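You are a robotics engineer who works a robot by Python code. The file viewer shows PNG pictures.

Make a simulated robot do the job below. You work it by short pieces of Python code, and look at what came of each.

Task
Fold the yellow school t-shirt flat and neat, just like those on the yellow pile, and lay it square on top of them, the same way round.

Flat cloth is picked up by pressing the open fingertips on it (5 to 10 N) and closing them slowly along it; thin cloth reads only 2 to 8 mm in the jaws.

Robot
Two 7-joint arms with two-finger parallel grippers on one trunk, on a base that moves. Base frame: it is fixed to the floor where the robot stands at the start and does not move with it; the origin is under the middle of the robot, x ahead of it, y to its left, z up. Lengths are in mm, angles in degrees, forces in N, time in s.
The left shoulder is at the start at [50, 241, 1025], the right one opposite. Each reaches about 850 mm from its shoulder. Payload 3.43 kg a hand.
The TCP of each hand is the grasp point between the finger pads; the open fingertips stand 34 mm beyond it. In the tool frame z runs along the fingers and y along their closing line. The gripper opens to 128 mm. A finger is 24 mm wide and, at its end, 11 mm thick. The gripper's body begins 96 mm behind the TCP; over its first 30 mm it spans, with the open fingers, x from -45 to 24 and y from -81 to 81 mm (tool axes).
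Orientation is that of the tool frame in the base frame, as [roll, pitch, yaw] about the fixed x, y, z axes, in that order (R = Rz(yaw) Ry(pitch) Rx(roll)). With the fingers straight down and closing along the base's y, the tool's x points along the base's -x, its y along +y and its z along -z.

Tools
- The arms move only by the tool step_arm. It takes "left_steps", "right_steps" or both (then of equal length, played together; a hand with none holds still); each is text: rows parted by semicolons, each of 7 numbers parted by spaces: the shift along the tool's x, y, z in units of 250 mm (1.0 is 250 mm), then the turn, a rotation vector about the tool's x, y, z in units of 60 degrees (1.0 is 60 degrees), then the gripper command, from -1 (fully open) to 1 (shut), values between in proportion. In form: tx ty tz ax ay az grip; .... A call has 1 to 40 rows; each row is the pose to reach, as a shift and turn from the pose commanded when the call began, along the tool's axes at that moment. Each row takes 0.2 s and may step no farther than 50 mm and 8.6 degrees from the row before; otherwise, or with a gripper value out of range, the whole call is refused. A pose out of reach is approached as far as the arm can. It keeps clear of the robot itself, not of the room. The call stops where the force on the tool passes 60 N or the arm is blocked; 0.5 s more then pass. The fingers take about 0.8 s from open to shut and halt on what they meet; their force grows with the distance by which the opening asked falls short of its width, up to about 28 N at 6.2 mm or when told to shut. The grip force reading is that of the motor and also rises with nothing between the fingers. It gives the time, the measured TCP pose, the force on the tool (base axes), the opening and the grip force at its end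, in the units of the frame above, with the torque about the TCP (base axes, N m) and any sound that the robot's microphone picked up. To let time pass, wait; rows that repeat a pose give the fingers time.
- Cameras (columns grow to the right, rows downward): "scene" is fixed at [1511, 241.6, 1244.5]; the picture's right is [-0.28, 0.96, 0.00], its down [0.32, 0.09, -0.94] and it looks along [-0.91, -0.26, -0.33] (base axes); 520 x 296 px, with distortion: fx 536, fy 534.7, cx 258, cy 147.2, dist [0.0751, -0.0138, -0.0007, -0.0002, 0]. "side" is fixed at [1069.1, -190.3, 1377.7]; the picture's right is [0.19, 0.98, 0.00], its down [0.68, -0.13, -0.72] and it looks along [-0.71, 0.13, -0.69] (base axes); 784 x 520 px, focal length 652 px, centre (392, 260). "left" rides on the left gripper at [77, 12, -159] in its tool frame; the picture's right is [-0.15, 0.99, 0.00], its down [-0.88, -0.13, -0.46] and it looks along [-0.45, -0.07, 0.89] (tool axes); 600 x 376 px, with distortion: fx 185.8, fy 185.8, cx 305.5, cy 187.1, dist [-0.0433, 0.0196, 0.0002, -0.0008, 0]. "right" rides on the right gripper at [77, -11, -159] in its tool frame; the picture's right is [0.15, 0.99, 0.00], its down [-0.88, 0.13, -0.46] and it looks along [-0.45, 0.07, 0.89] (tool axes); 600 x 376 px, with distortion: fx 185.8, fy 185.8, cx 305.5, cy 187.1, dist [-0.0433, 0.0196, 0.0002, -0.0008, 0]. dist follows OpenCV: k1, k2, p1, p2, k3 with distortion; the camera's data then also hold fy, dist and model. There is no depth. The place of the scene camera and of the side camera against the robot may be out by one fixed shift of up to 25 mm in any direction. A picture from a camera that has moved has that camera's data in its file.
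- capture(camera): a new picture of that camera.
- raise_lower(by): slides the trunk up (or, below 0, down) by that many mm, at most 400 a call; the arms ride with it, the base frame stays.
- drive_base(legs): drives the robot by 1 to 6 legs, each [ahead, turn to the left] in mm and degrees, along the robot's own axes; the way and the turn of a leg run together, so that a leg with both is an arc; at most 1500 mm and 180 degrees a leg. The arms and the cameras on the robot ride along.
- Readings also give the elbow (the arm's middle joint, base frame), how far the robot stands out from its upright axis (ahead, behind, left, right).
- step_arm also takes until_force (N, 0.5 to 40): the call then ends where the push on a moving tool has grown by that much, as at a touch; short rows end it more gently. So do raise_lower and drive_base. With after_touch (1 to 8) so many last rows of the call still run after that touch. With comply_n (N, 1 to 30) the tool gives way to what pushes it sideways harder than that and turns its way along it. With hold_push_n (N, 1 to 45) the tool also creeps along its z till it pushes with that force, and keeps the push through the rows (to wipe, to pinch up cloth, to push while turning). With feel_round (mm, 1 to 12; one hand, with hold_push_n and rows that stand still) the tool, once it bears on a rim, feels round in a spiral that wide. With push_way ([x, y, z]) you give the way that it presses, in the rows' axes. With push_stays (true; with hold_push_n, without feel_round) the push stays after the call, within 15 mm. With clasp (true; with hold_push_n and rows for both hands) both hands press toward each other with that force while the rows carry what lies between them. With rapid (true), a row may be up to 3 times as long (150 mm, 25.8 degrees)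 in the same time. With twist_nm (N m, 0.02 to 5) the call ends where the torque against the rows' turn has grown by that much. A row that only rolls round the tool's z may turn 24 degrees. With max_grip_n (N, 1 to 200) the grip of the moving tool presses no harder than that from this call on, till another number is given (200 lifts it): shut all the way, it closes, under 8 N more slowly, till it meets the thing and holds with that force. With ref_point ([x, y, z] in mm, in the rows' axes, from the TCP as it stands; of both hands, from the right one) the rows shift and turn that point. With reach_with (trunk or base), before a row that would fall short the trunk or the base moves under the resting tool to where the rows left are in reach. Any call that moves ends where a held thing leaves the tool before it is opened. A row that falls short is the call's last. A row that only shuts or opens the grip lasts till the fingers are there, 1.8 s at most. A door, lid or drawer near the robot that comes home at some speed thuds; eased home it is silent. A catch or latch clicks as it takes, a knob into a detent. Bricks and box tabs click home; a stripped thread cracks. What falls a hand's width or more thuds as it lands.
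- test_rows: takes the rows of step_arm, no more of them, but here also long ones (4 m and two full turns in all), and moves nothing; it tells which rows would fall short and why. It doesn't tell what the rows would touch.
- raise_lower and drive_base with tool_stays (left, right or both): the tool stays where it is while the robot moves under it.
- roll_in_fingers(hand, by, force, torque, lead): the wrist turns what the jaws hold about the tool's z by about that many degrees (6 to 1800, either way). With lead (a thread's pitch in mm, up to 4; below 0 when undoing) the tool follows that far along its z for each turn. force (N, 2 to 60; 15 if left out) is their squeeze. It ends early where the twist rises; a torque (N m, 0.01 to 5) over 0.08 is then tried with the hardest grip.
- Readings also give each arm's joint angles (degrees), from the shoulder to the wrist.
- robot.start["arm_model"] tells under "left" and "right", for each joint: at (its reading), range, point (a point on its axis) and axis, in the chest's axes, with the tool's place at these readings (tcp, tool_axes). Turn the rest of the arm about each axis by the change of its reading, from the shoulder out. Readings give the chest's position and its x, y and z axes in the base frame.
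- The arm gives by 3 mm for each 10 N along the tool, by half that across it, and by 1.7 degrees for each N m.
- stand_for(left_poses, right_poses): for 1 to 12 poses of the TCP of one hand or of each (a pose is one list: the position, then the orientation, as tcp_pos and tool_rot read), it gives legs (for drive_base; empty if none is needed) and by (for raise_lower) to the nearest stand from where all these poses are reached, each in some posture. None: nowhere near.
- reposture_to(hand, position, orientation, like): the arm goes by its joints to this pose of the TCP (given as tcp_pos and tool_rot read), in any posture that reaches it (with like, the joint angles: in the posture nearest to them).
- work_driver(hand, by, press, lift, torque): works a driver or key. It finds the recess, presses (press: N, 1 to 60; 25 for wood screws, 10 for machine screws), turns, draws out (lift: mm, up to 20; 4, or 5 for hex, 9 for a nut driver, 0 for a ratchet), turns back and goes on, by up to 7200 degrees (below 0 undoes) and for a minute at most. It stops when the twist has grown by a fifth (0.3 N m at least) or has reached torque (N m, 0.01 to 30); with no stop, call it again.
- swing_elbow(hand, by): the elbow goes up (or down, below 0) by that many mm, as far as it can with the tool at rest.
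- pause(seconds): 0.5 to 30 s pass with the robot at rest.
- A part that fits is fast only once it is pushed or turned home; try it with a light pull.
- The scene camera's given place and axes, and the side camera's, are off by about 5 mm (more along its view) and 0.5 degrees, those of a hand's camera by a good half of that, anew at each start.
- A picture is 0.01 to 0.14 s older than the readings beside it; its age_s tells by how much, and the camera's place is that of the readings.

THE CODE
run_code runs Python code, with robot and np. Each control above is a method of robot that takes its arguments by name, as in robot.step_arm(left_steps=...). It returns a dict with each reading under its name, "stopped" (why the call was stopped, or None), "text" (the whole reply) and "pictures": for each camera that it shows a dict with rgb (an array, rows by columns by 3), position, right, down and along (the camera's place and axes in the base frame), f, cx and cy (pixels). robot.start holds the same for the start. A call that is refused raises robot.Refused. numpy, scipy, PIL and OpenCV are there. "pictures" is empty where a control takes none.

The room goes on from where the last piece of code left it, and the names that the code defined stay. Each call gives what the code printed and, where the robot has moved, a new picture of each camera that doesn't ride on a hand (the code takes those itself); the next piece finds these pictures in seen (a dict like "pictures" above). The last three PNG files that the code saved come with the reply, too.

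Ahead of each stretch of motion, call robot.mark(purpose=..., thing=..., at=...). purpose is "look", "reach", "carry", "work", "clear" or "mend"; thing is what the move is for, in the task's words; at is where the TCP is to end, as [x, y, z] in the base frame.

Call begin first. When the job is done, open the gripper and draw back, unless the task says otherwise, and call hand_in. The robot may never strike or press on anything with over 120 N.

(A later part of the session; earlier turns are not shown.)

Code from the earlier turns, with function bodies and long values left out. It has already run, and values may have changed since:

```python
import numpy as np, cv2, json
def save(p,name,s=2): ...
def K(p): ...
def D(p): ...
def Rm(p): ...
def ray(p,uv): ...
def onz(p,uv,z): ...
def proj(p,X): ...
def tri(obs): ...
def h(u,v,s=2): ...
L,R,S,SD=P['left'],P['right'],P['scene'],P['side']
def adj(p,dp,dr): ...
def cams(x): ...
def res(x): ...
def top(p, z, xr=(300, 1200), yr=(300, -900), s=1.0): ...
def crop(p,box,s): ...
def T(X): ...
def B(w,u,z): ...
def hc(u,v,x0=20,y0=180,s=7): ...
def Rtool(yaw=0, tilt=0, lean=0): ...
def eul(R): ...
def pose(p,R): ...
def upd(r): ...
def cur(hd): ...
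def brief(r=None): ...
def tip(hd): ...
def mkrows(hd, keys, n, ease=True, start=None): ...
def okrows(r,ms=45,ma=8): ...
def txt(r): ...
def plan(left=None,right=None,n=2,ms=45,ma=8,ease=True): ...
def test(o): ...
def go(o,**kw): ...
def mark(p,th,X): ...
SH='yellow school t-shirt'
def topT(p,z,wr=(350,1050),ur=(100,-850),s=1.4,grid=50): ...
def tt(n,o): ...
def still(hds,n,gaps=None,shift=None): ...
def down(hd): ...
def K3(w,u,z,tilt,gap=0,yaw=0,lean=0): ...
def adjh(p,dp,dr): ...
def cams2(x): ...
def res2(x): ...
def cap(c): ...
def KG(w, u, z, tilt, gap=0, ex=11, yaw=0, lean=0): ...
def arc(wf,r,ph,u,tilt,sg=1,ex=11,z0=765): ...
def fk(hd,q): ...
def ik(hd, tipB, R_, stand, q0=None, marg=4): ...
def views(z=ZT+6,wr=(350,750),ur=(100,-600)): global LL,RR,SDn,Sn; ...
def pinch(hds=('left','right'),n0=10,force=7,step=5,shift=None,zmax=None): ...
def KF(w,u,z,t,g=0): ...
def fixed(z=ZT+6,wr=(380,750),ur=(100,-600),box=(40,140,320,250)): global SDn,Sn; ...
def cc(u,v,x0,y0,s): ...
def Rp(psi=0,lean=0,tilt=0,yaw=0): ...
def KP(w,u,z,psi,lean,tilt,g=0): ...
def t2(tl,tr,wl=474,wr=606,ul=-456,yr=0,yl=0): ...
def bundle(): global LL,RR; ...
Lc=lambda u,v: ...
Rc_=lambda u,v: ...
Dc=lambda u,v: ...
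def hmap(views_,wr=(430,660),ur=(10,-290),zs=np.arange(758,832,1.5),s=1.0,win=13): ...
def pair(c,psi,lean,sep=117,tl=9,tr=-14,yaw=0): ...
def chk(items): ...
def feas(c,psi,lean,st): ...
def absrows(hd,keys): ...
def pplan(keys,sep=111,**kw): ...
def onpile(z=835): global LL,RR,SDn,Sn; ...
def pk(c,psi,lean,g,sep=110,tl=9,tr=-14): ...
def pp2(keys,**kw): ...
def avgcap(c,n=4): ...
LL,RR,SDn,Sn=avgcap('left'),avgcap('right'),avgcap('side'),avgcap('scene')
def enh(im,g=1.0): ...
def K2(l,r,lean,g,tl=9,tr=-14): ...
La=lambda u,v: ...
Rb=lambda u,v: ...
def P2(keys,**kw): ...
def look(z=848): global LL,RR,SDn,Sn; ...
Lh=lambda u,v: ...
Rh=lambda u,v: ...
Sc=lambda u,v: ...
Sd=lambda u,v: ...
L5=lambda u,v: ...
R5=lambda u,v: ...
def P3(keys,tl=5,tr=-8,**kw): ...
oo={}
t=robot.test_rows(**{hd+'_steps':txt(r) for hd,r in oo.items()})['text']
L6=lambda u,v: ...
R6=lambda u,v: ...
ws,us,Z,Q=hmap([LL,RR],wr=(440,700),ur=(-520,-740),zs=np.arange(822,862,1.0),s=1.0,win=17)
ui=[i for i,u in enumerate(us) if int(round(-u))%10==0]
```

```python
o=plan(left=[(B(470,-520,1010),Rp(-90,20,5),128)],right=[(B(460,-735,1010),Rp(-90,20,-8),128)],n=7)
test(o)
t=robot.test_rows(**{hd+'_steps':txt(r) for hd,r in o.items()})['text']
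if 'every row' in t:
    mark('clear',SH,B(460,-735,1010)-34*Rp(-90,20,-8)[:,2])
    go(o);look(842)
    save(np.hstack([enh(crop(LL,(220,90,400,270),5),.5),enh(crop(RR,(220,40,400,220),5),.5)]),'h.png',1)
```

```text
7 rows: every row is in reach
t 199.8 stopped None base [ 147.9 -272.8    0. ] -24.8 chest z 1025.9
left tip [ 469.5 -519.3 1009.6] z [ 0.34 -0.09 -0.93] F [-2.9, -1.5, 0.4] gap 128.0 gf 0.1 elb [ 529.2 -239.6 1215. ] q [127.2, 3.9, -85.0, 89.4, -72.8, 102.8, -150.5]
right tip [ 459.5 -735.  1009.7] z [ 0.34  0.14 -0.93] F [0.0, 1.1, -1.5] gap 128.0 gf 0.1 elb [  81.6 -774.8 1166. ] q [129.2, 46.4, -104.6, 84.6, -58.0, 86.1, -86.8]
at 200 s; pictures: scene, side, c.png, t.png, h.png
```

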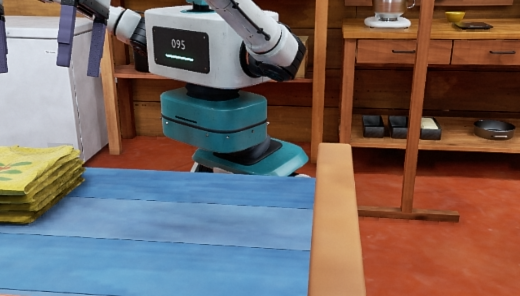

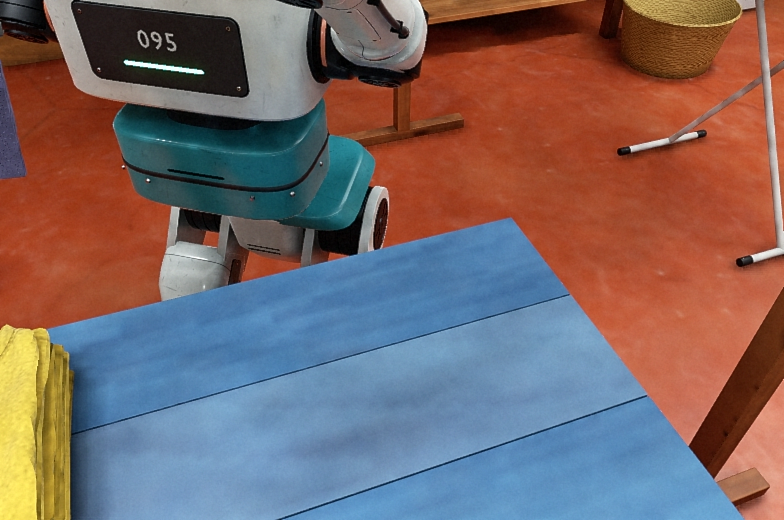

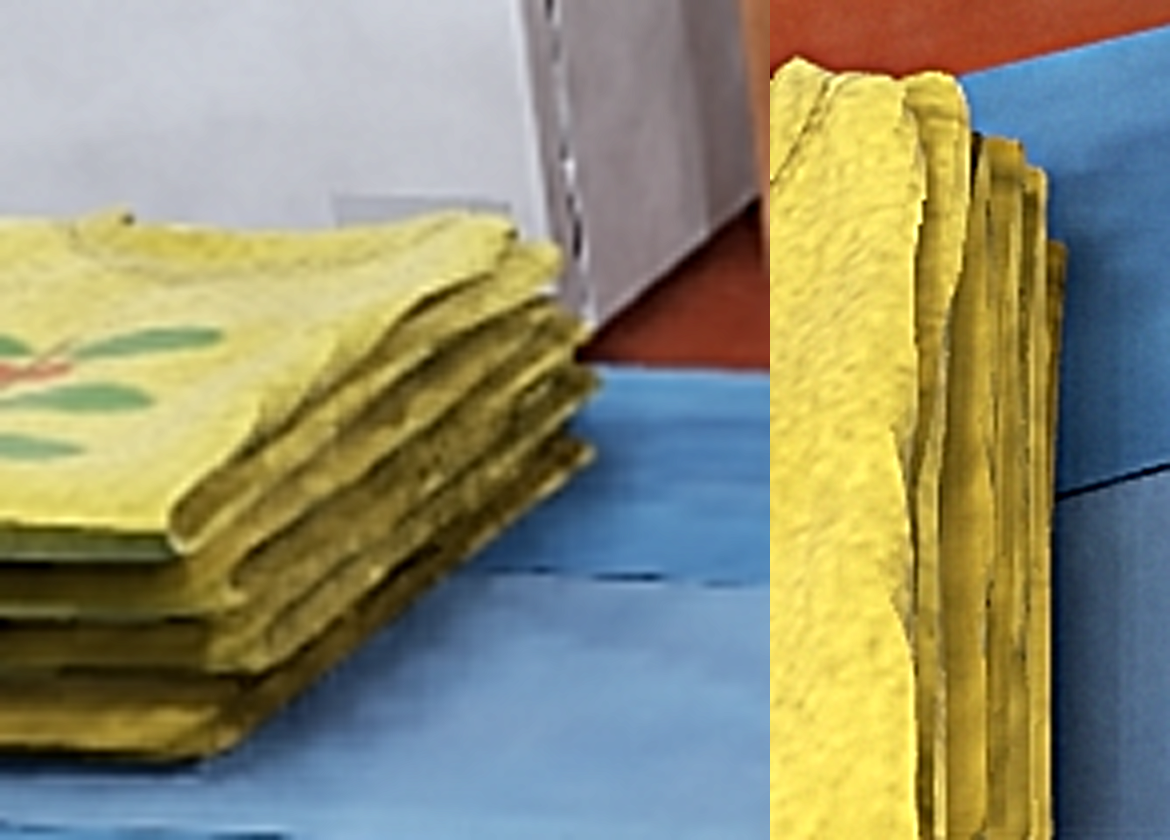

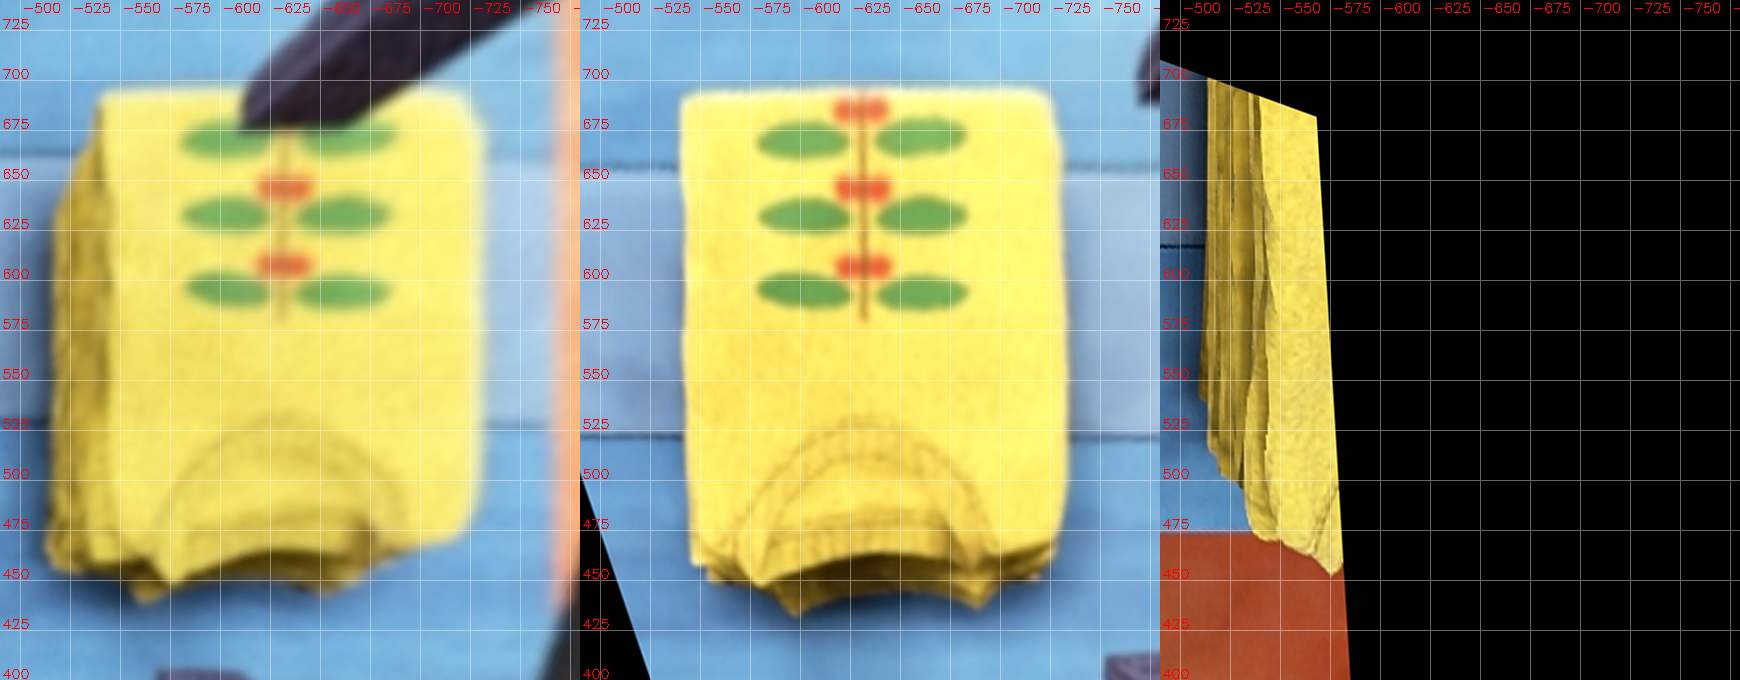

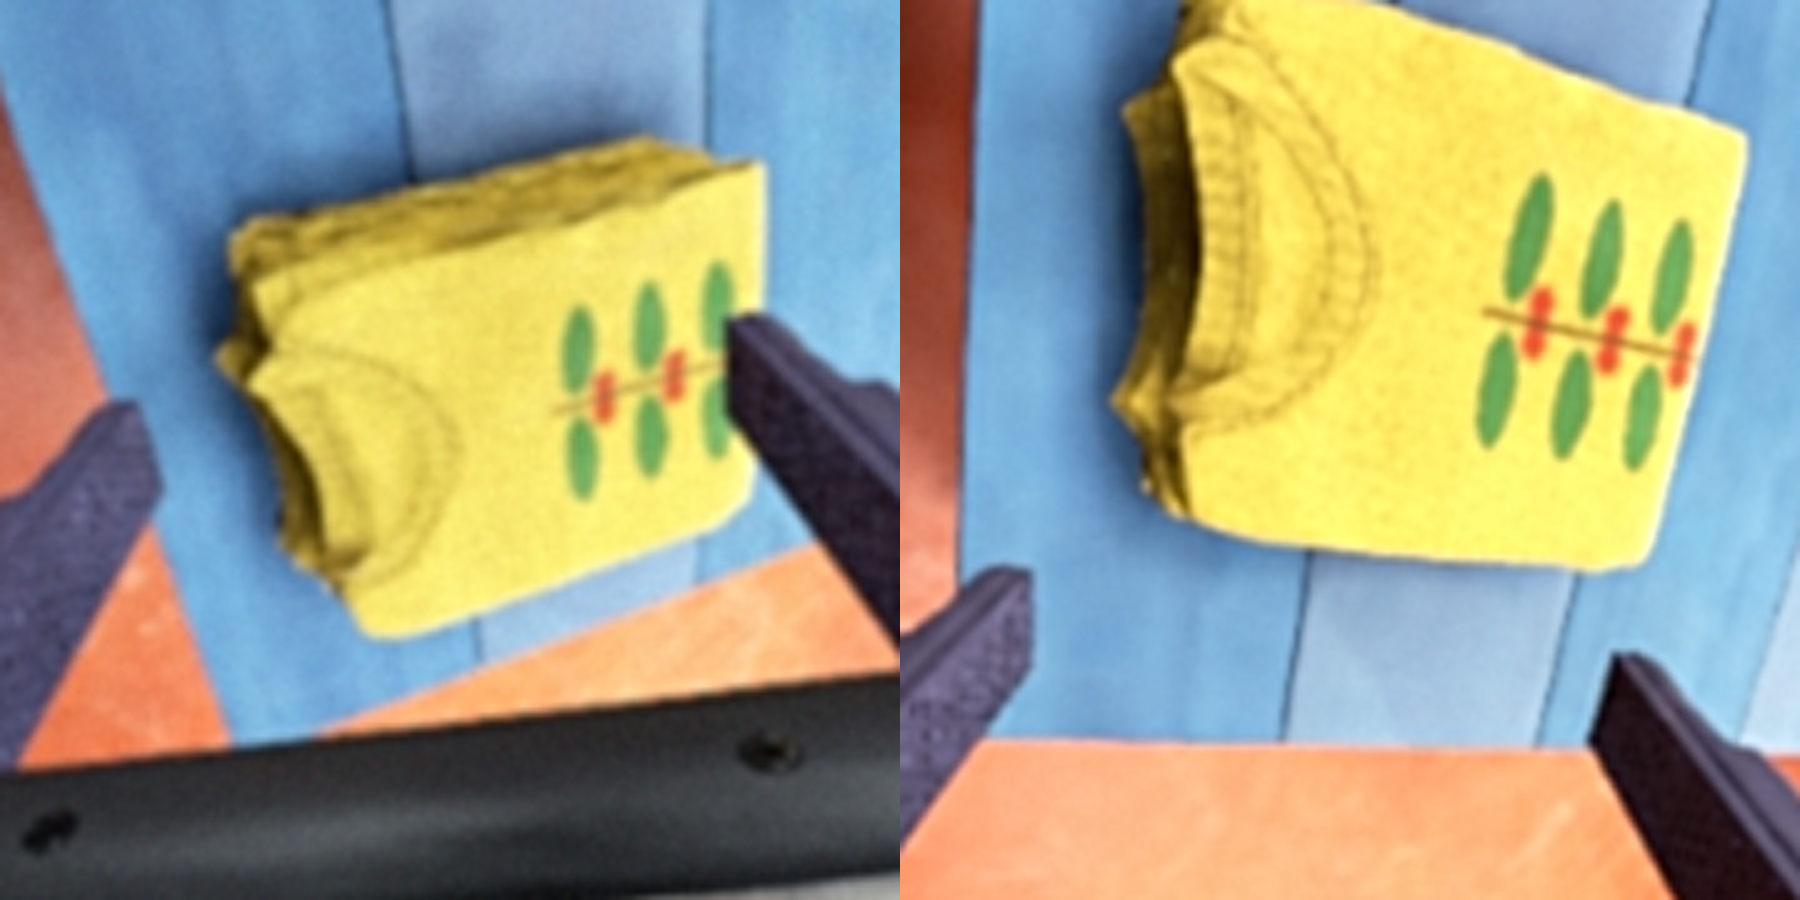

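Request:
hand_in()

```text
Handed in.
```

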